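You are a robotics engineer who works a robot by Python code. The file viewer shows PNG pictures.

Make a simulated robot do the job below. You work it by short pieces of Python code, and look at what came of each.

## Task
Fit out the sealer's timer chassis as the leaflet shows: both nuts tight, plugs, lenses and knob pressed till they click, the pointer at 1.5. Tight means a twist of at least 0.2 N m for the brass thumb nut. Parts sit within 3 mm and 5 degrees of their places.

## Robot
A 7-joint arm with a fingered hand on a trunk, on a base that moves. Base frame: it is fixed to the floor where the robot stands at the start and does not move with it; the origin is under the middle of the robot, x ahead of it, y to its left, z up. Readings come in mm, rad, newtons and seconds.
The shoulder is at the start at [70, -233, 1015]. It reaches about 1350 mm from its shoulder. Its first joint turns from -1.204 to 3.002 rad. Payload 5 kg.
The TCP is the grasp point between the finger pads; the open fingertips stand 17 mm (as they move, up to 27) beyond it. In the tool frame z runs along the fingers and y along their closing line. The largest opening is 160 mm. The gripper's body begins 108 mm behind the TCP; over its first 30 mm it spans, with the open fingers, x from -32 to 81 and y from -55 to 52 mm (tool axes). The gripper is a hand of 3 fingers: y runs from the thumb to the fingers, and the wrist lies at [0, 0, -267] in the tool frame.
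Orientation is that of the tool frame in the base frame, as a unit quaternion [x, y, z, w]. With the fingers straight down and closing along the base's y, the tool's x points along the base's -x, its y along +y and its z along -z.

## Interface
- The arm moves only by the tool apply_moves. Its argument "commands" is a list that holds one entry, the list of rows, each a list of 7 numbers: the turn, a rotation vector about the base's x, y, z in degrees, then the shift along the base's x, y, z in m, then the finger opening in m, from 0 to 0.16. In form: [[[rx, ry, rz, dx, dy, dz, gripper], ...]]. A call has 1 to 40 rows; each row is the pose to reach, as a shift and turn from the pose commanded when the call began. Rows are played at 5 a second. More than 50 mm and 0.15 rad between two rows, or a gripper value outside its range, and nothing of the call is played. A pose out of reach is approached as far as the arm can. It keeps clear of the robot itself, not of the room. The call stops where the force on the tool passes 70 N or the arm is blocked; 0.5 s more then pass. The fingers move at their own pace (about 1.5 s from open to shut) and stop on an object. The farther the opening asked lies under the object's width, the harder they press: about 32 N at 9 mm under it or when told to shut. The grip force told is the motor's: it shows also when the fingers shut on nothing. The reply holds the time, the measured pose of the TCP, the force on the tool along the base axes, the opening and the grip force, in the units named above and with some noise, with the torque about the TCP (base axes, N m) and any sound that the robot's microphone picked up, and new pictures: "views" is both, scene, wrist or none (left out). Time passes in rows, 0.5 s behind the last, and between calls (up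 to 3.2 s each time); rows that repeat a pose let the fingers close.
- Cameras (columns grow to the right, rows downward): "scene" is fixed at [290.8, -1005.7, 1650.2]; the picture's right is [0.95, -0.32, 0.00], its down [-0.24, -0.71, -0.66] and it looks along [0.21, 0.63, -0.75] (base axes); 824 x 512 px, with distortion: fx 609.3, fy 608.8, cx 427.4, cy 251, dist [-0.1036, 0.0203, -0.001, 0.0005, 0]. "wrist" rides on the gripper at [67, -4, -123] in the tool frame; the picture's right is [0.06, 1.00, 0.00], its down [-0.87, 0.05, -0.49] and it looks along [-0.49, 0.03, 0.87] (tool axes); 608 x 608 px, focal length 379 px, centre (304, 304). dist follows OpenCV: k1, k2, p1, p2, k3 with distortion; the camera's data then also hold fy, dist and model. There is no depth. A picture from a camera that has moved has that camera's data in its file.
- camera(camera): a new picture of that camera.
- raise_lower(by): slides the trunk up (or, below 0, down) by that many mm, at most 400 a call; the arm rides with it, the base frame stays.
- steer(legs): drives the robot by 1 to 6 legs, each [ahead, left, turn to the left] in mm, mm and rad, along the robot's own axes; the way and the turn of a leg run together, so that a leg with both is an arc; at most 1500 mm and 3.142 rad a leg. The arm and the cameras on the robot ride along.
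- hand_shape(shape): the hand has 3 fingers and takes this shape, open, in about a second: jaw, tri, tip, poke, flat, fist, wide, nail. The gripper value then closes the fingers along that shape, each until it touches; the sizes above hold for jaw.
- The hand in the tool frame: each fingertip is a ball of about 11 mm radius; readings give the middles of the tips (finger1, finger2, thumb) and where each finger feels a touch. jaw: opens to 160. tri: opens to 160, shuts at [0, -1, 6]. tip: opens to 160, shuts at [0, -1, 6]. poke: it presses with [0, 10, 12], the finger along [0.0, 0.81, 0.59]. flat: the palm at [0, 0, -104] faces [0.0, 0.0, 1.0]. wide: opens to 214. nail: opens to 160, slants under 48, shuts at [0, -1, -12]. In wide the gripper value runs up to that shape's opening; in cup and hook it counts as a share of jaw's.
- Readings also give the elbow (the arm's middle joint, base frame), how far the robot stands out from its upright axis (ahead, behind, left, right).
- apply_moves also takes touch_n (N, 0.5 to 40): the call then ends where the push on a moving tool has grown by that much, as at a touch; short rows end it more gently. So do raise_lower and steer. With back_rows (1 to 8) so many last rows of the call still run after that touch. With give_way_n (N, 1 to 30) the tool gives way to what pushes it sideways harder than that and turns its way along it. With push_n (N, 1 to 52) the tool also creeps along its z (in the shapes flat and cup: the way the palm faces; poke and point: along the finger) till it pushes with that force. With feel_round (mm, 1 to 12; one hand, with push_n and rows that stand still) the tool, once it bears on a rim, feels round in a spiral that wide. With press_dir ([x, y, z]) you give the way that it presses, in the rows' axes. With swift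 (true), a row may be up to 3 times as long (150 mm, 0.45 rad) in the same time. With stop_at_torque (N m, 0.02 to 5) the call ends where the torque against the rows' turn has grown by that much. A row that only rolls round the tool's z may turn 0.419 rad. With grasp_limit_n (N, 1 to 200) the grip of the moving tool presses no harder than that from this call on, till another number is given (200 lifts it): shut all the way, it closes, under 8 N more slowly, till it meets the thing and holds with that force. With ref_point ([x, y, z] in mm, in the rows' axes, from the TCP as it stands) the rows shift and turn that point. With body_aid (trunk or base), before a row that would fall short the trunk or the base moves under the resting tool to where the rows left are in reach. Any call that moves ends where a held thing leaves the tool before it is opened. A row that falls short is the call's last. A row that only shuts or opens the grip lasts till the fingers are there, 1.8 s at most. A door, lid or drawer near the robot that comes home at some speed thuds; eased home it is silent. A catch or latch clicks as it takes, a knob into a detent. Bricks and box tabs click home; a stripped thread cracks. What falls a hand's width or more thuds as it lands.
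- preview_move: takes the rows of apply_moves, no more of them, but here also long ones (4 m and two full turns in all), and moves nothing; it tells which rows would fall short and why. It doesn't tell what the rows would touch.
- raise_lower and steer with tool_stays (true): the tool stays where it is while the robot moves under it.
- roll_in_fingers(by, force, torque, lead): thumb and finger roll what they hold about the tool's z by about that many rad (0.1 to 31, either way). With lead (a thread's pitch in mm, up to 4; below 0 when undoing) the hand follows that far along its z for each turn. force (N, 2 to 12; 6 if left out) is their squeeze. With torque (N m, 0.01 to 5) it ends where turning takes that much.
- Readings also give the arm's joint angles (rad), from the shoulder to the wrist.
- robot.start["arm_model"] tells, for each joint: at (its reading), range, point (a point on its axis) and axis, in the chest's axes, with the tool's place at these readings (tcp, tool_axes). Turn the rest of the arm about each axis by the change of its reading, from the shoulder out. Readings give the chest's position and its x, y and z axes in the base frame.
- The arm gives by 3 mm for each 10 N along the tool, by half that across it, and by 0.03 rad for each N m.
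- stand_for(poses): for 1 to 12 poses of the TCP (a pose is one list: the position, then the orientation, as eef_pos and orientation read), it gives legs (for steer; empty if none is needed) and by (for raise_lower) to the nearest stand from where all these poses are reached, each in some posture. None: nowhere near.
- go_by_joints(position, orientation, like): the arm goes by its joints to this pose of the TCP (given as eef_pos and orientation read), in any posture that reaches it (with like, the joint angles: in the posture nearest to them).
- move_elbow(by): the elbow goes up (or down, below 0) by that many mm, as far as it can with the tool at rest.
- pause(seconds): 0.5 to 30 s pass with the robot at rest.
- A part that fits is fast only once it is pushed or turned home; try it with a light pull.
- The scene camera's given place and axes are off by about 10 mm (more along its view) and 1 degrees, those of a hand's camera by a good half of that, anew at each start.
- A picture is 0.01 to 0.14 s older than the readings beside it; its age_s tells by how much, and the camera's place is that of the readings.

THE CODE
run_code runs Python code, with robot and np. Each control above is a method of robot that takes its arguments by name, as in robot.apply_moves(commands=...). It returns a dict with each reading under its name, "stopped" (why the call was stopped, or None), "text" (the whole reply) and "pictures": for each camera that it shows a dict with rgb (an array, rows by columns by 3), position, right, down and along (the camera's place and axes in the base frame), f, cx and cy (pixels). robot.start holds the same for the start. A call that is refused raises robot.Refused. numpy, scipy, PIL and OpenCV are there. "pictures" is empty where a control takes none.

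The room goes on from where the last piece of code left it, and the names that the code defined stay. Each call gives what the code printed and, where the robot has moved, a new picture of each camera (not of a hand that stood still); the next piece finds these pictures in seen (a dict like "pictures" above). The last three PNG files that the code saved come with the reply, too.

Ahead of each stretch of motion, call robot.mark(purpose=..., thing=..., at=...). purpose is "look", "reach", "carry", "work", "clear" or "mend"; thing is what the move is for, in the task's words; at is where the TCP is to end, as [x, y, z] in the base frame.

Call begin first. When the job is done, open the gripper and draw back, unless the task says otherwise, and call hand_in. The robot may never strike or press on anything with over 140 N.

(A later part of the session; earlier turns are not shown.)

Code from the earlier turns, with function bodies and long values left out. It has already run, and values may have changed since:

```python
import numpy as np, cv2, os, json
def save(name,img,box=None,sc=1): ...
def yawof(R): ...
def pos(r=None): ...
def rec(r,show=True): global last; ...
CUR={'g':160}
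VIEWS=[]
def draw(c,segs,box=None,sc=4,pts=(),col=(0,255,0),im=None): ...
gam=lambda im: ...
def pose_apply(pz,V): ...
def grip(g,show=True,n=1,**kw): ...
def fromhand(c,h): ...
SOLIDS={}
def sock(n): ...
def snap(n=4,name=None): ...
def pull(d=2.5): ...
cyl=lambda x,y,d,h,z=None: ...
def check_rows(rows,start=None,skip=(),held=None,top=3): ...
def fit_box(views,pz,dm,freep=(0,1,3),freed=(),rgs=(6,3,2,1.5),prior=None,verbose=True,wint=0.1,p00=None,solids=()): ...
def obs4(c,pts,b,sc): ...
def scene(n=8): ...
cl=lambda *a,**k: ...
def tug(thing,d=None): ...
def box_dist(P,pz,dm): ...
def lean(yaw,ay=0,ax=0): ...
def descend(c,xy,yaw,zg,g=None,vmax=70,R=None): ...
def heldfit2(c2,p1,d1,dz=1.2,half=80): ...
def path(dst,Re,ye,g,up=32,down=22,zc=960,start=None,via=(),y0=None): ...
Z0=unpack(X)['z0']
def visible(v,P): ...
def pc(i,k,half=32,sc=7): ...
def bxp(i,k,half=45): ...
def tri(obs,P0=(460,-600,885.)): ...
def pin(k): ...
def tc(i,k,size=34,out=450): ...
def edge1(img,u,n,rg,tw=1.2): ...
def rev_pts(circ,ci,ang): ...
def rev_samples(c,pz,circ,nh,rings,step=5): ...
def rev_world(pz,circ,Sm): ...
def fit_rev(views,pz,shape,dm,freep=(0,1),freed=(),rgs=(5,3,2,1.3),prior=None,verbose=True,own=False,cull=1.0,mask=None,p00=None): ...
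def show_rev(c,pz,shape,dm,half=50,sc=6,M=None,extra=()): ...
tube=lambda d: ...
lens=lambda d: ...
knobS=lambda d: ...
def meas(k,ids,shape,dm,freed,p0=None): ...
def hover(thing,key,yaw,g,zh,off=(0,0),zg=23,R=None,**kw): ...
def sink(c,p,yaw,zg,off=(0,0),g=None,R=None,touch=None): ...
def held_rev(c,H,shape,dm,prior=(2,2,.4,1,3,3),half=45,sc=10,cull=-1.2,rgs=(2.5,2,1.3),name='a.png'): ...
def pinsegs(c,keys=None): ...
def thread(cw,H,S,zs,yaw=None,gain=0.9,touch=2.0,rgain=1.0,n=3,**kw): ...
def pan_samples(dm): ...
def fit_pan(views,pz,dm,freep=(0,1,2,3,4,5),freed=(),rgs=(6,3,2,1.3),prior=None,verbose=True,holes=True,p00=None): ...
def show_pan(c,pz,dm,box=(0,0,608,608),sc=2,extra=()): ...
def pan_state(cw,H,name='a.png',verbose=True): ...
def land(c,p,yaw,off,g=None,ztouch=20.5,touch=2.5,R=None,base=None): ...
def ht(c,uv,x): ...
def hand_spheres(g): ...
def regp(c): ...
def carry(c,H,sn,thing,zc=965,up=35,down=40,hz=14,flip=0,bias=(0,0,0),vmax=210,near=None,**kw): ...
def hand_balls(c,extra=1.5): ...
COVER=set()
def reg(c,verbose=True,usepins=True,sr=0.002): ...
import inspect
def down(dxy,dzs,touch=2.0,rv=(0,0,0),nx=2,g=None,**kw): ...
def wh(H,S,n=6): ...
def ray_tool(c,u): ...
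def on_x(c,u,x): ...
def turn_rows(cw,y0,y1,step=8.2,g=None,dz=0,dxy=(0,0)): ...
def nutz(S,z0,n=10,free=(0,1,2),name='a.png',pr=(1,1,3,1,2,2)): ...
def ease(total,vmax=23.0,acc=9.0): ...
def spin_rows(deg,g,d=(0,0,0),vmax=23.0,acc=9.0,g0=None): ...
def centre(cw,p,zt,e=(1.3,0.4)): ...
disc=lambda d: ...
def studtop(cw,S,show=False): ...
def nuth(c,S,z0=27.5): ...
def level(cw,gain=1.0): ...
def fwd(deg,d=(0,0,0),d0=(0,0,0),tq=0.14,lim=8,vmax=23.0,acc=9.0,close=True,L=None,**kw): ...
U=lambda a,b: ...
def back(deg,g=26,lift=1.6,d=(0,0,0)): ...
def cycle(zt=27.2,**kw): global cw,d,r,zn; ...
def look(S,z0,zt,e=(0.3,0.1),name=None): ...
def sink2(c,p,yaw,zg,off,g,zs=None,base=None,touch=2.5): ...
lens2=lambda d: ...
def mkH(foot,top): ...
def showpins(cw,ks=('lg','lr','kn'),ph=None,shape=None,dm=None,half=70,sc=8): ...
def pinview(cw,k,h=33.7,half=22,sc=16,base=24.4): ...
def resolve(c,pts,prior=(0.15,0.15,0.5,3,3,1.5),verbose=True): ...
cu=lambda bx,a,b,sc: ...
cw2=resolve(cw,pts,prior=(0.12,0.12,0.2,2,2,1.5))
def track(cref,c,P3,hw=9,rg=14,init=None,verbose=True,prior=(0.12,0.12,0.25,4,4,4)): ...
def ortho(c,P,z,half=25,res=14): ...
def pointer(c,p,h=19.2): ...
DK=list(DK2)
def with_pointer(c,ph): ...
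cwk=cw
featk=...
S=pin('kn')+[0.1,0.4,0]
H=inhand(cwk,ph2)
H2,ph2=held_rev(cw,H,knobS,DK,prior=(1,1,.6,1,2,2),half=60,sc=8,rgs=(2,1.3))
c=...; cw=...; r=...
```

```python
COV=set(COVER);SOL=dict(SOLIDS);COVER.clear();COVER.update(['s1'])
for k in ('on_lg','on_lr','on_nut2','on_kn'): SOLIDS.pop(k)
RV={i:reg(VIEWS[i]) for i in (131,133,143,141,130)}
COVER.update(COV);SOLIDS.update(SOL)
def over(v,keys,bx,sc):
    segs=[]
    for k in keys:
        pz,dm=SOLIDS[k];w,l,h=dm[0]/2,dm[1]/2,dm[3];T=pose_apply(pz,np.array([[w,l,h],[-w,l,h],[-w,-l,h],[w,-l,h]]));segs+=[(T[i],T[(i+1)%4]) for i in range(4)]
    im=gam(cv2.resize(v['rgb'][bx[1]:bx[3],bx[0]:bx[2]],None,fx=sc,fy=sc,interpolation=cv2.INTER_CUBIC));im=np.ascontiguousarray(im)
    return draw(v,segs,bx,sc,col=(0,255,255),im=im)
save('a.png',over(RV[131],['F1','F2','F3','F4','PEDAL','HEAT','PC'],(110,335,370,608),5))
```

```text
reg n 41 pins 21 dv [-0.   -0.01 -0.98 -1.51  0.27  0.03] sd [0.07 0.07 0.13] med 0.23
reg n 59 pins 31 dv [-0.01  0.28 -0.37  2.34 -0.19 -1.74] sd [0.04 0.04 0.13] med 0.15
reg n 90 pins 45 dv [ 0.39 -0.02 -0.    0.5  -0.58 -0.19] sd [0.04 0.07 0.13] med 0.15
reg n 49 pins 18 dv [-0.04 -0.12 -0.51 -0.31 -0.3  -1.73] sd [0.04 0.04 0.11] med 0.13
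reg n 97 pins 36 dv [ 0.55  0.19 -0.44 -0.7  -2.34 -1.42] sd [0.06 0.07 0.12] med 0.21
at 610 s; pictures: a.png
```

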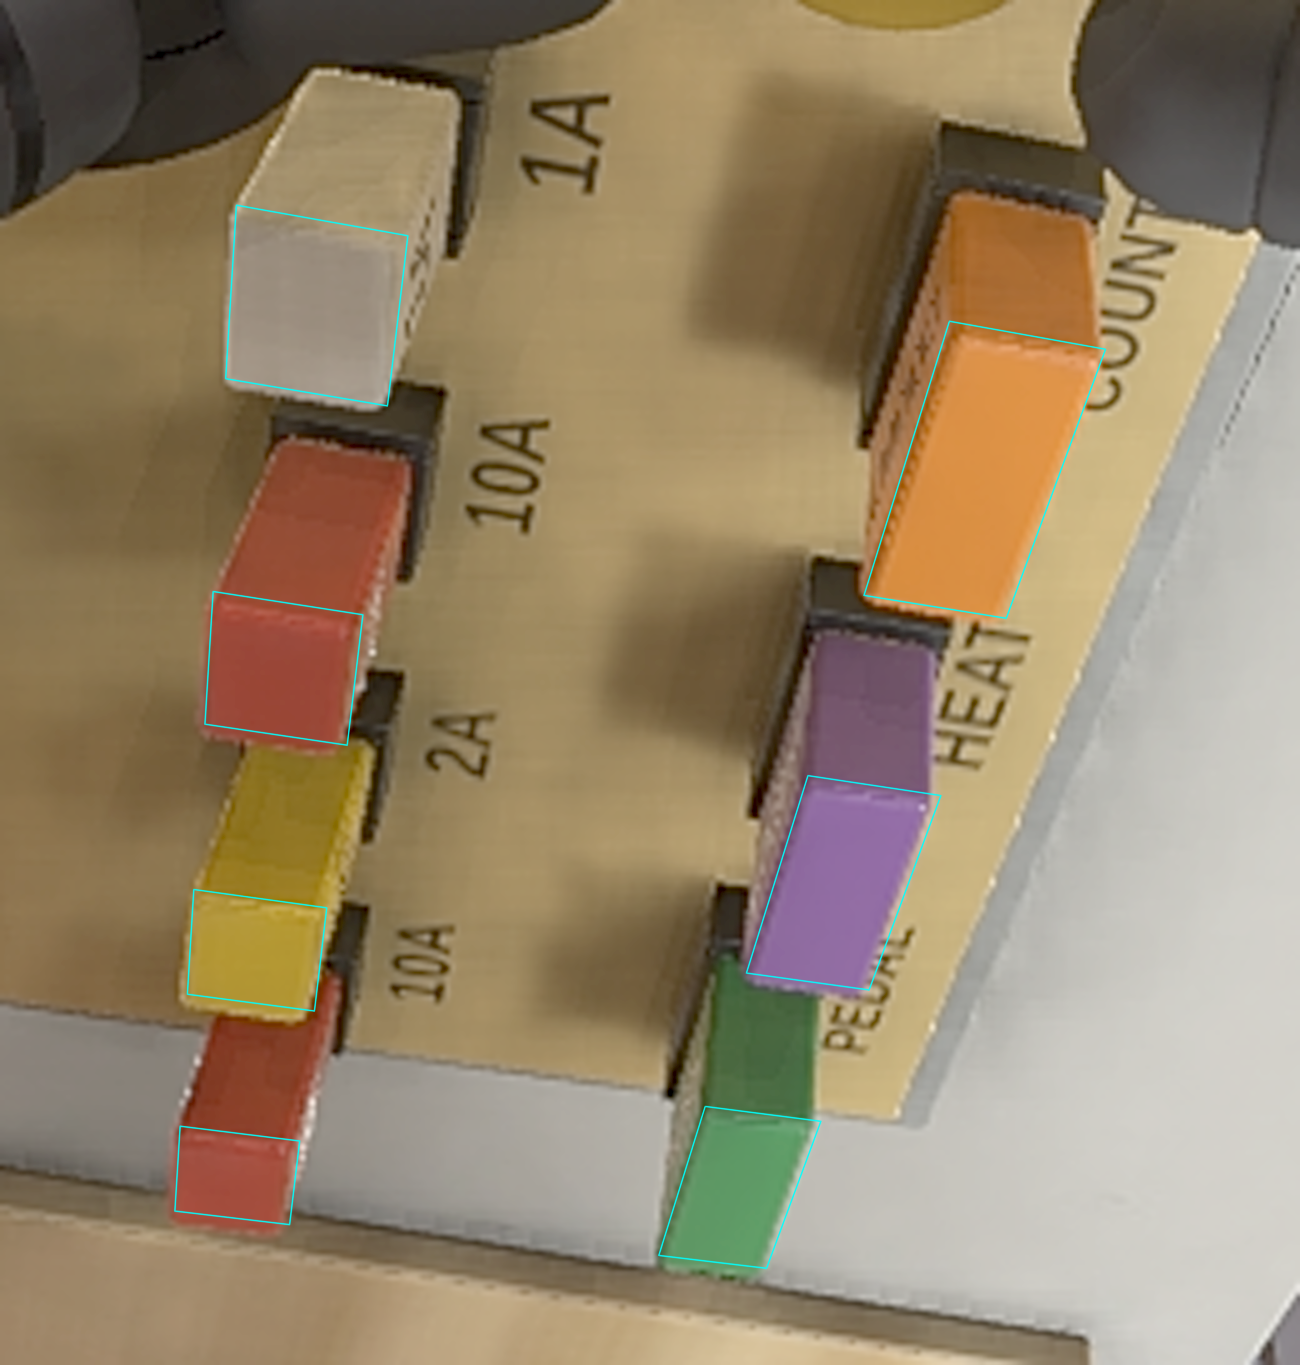

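```python
vr=[v for v in VIEWS if abs(yawof(v['tR'])-54)<3 and abs(v['tp'][1]+571)<6][0]
save('a.png',over(cw2,['V1','V24','TIMER','F4','F3','F2'],(70,385,460,608),4))
vg=[v for v in VIEWS if abs(yawof(v['tR'])+52)<3 and abs(v['tp'][1]+569)<6][0]
COV=set(COVER);SOL=dict(SOLIDS);COVER.clear();COVER.update(['s1','s2'])
for k in ('on_lg','on_lr','on_kn'): SOLIDS.pop(k)
vgw=reg(vg);COVER.update(COV);SOLIDS.update(SOL)
save('b.png',np.hstack([over(vgw,['COUNT','V2'],(260,380,460,560),4),over(RV[143],['COUNT','V2'],(260,428,460,608),4)]))
```

```text
reg n 65 pins 10 dv [ 0.08  0.05 -0.32 -0.87 -0.75 -0.11] sd [0.06 0.03 0.07] med 0.08
at 610 s; pictures: a.png, b.png
```

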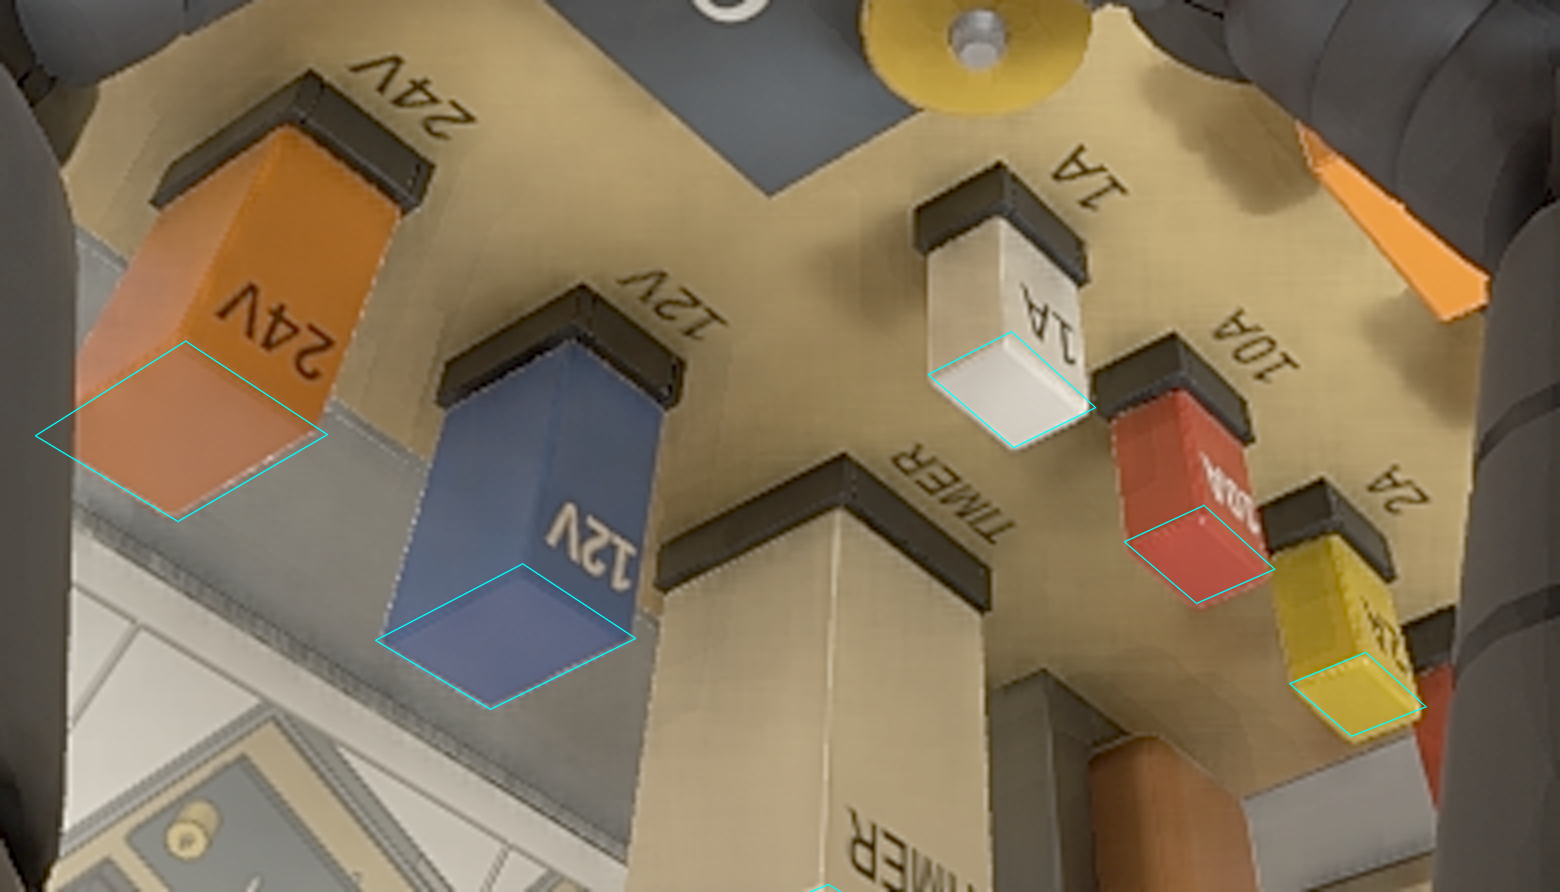

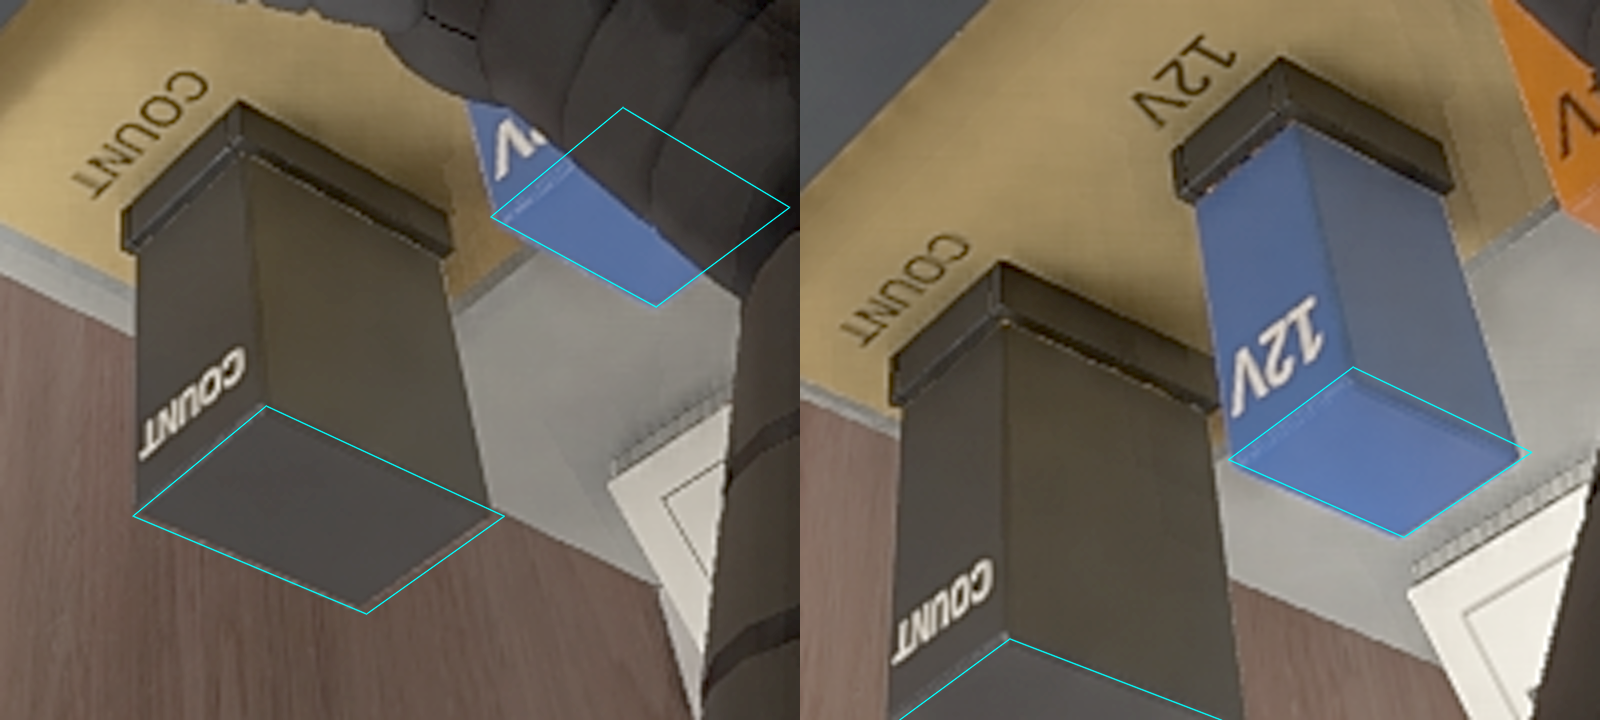

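```python
p0=pos();dst=np.array([375,-500,1060.])
robot.mark(purpose='clear',thing='timer chassis',at=[float(v) for v in dst])
D=dst-p0;zs=[6,18,36,62,92,122,148,167,178,D[2]];fr=[0,0,0,0.04,0.16,0.36,0.6,0.81,0.95,1]
rows=[[0,0,0,float(D[0]*f/1000),float(D[1]*f/1000),float(z/1000),float((38+(70-38)*f)/1000)] for z,f in zip(zs,fr)]
print(check_rows(rows,None,('c_on_kn','c_panel','p_kn')),robot.preview_move(commands=[rows])['text'].split('\n')[0])
r=robot.apply_moves(commands=[rows]);rec(r,False);CUR['g']=70;print(r['contact_force'],r['stopped'],r.get('heard'),r['eef_pos'],r['grip_width'])
c=snap(8);save('a.png',cv2.resize(gam(c['rgb']),None,fx=2,fy=2,interpolation=cv2.INTER_CUBIC))
s=scene();save('b.png',cv2.resize(gam(s['rgb'][60:490,290:770]),None,fx=3,fy=3,interpolation=cv2.INTER_CUBIC))
```

```text
[('c_on_lg', 16.6), ('p_lg', 23.5), ('c_COUNT', 23.6)] every row is in reach
[0.0, 0.2, 0.8] None None [373.0, -499.4, 1062.5] 69.9
at 613 s; pictures: scene, wrist, a.png, b.png
```

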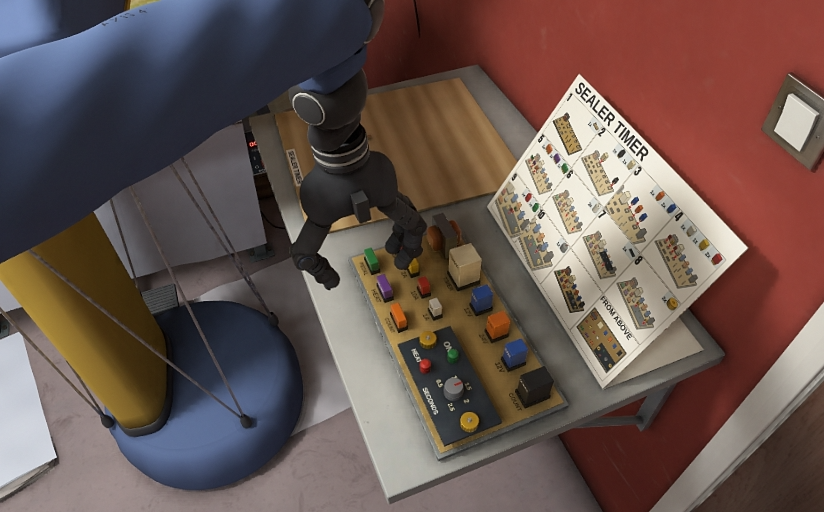

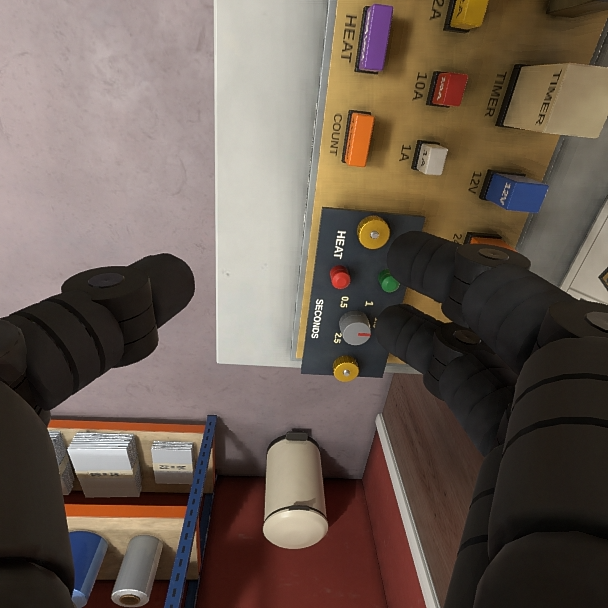

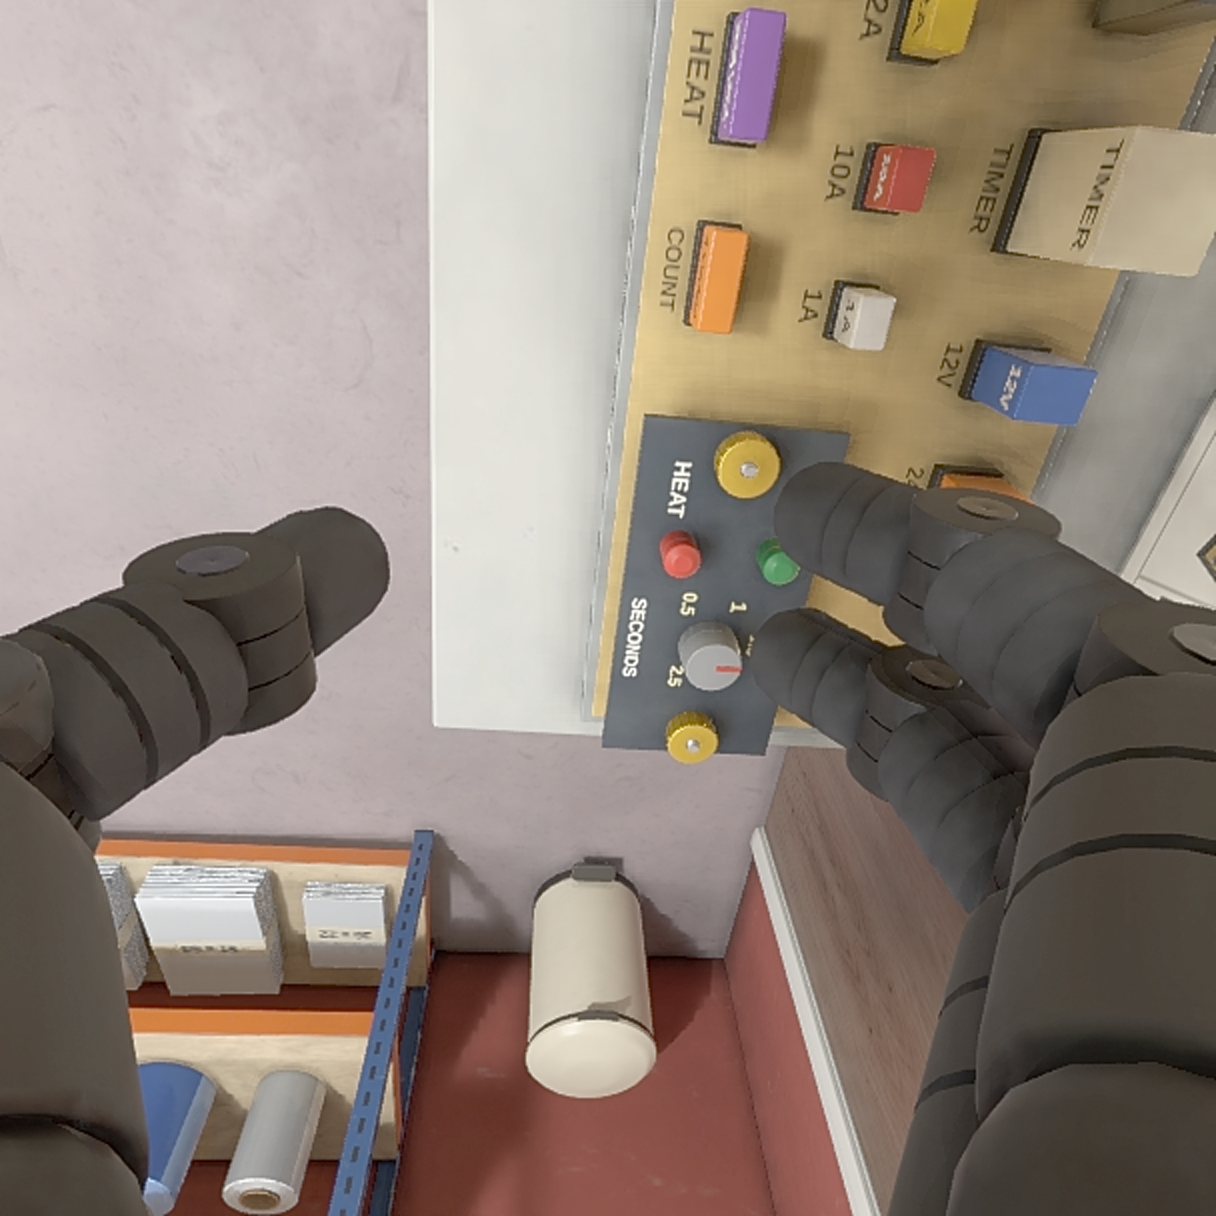

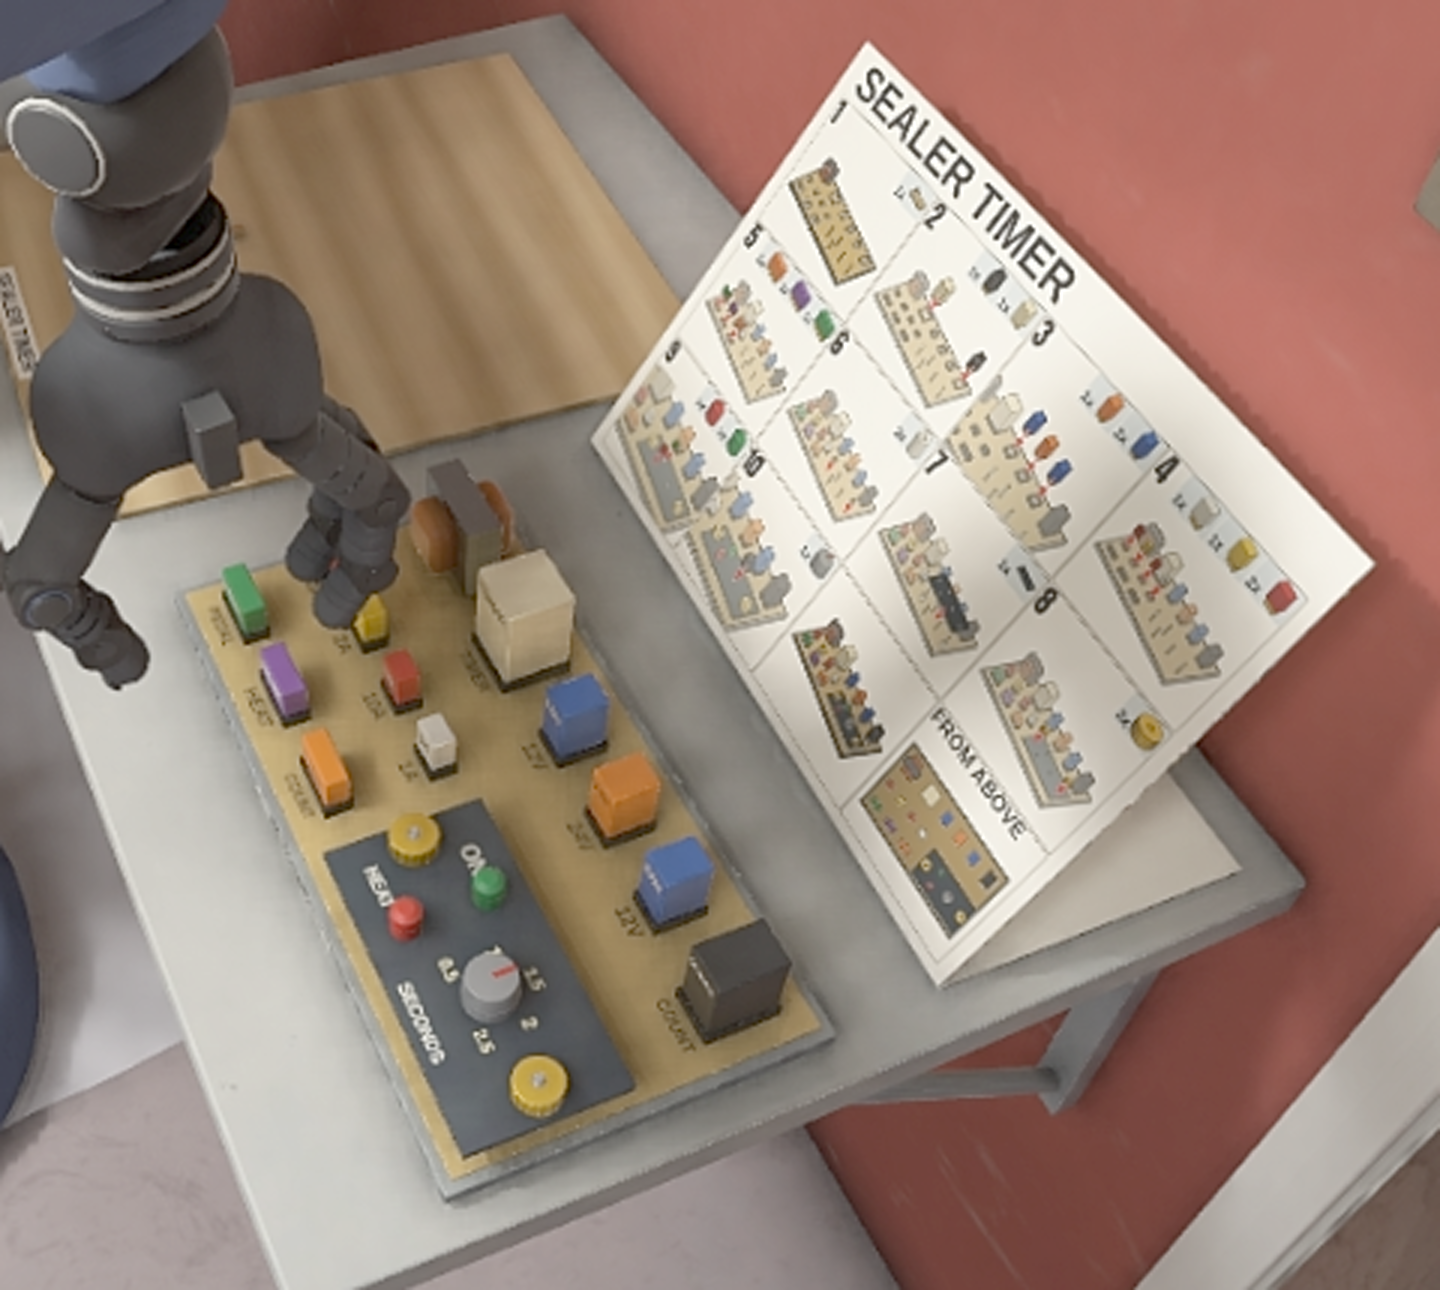

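```python
a=robot.start['pictures']['scene']['rgb'].astype(np.uint8);b=s['rgb'].astype(np.uint8)
g=lambda x:cv2.cvtColor(x,cv2.COLOR_RGB2GRAY).astype(np.float32)
for nm,(x,y) in dict(chassis_near=(440,455),chassis_right=(564,405),chassis_far=(353,259),leaflet=(603,382),leaflet_top=(580,80),tray=(459,80),switch=(795,120)).items():
    T=g(a)[y-9:y+10,x-9:x+10];M=cv2.matchTemplate(g(b)[y-17:y+18,x-17:x+18],T,cv2.TM_CCOEFF_NORMED);j,i=np.unravel_index(M.argmax(),M.shape);print(nm,(i-8,j-8),round(float(M.max()),2))
save('a.png',np.hstack([a,b]))
```

```text
chassis_near (np.int64(0), np.int64(0)) 0.88
chassis_right (np.int64(0), np.int64(0)) 0.92
chassis_far (np.int64(0), np.int64(0)) 0.59
leaflet (np.int64(0), np.int64(0)) 0.99
leaflet_top (np.int64(0), np.int64(0)) 1.0
tray (np.int64(-2), np.int64(8)) -0.07
switch (np.int64(-8), np.int64(-8)) 0.47
at 613 s; pictures: a.png
```

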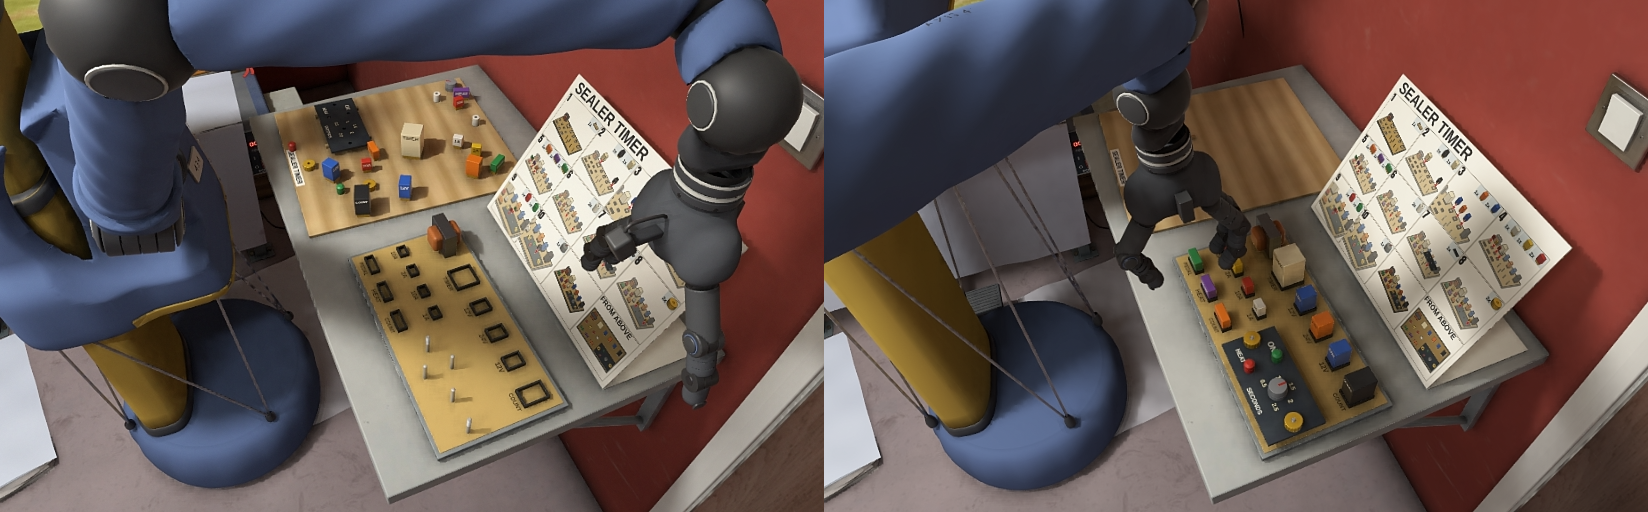

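Request:
hand_in()

```text
Handed in.
```

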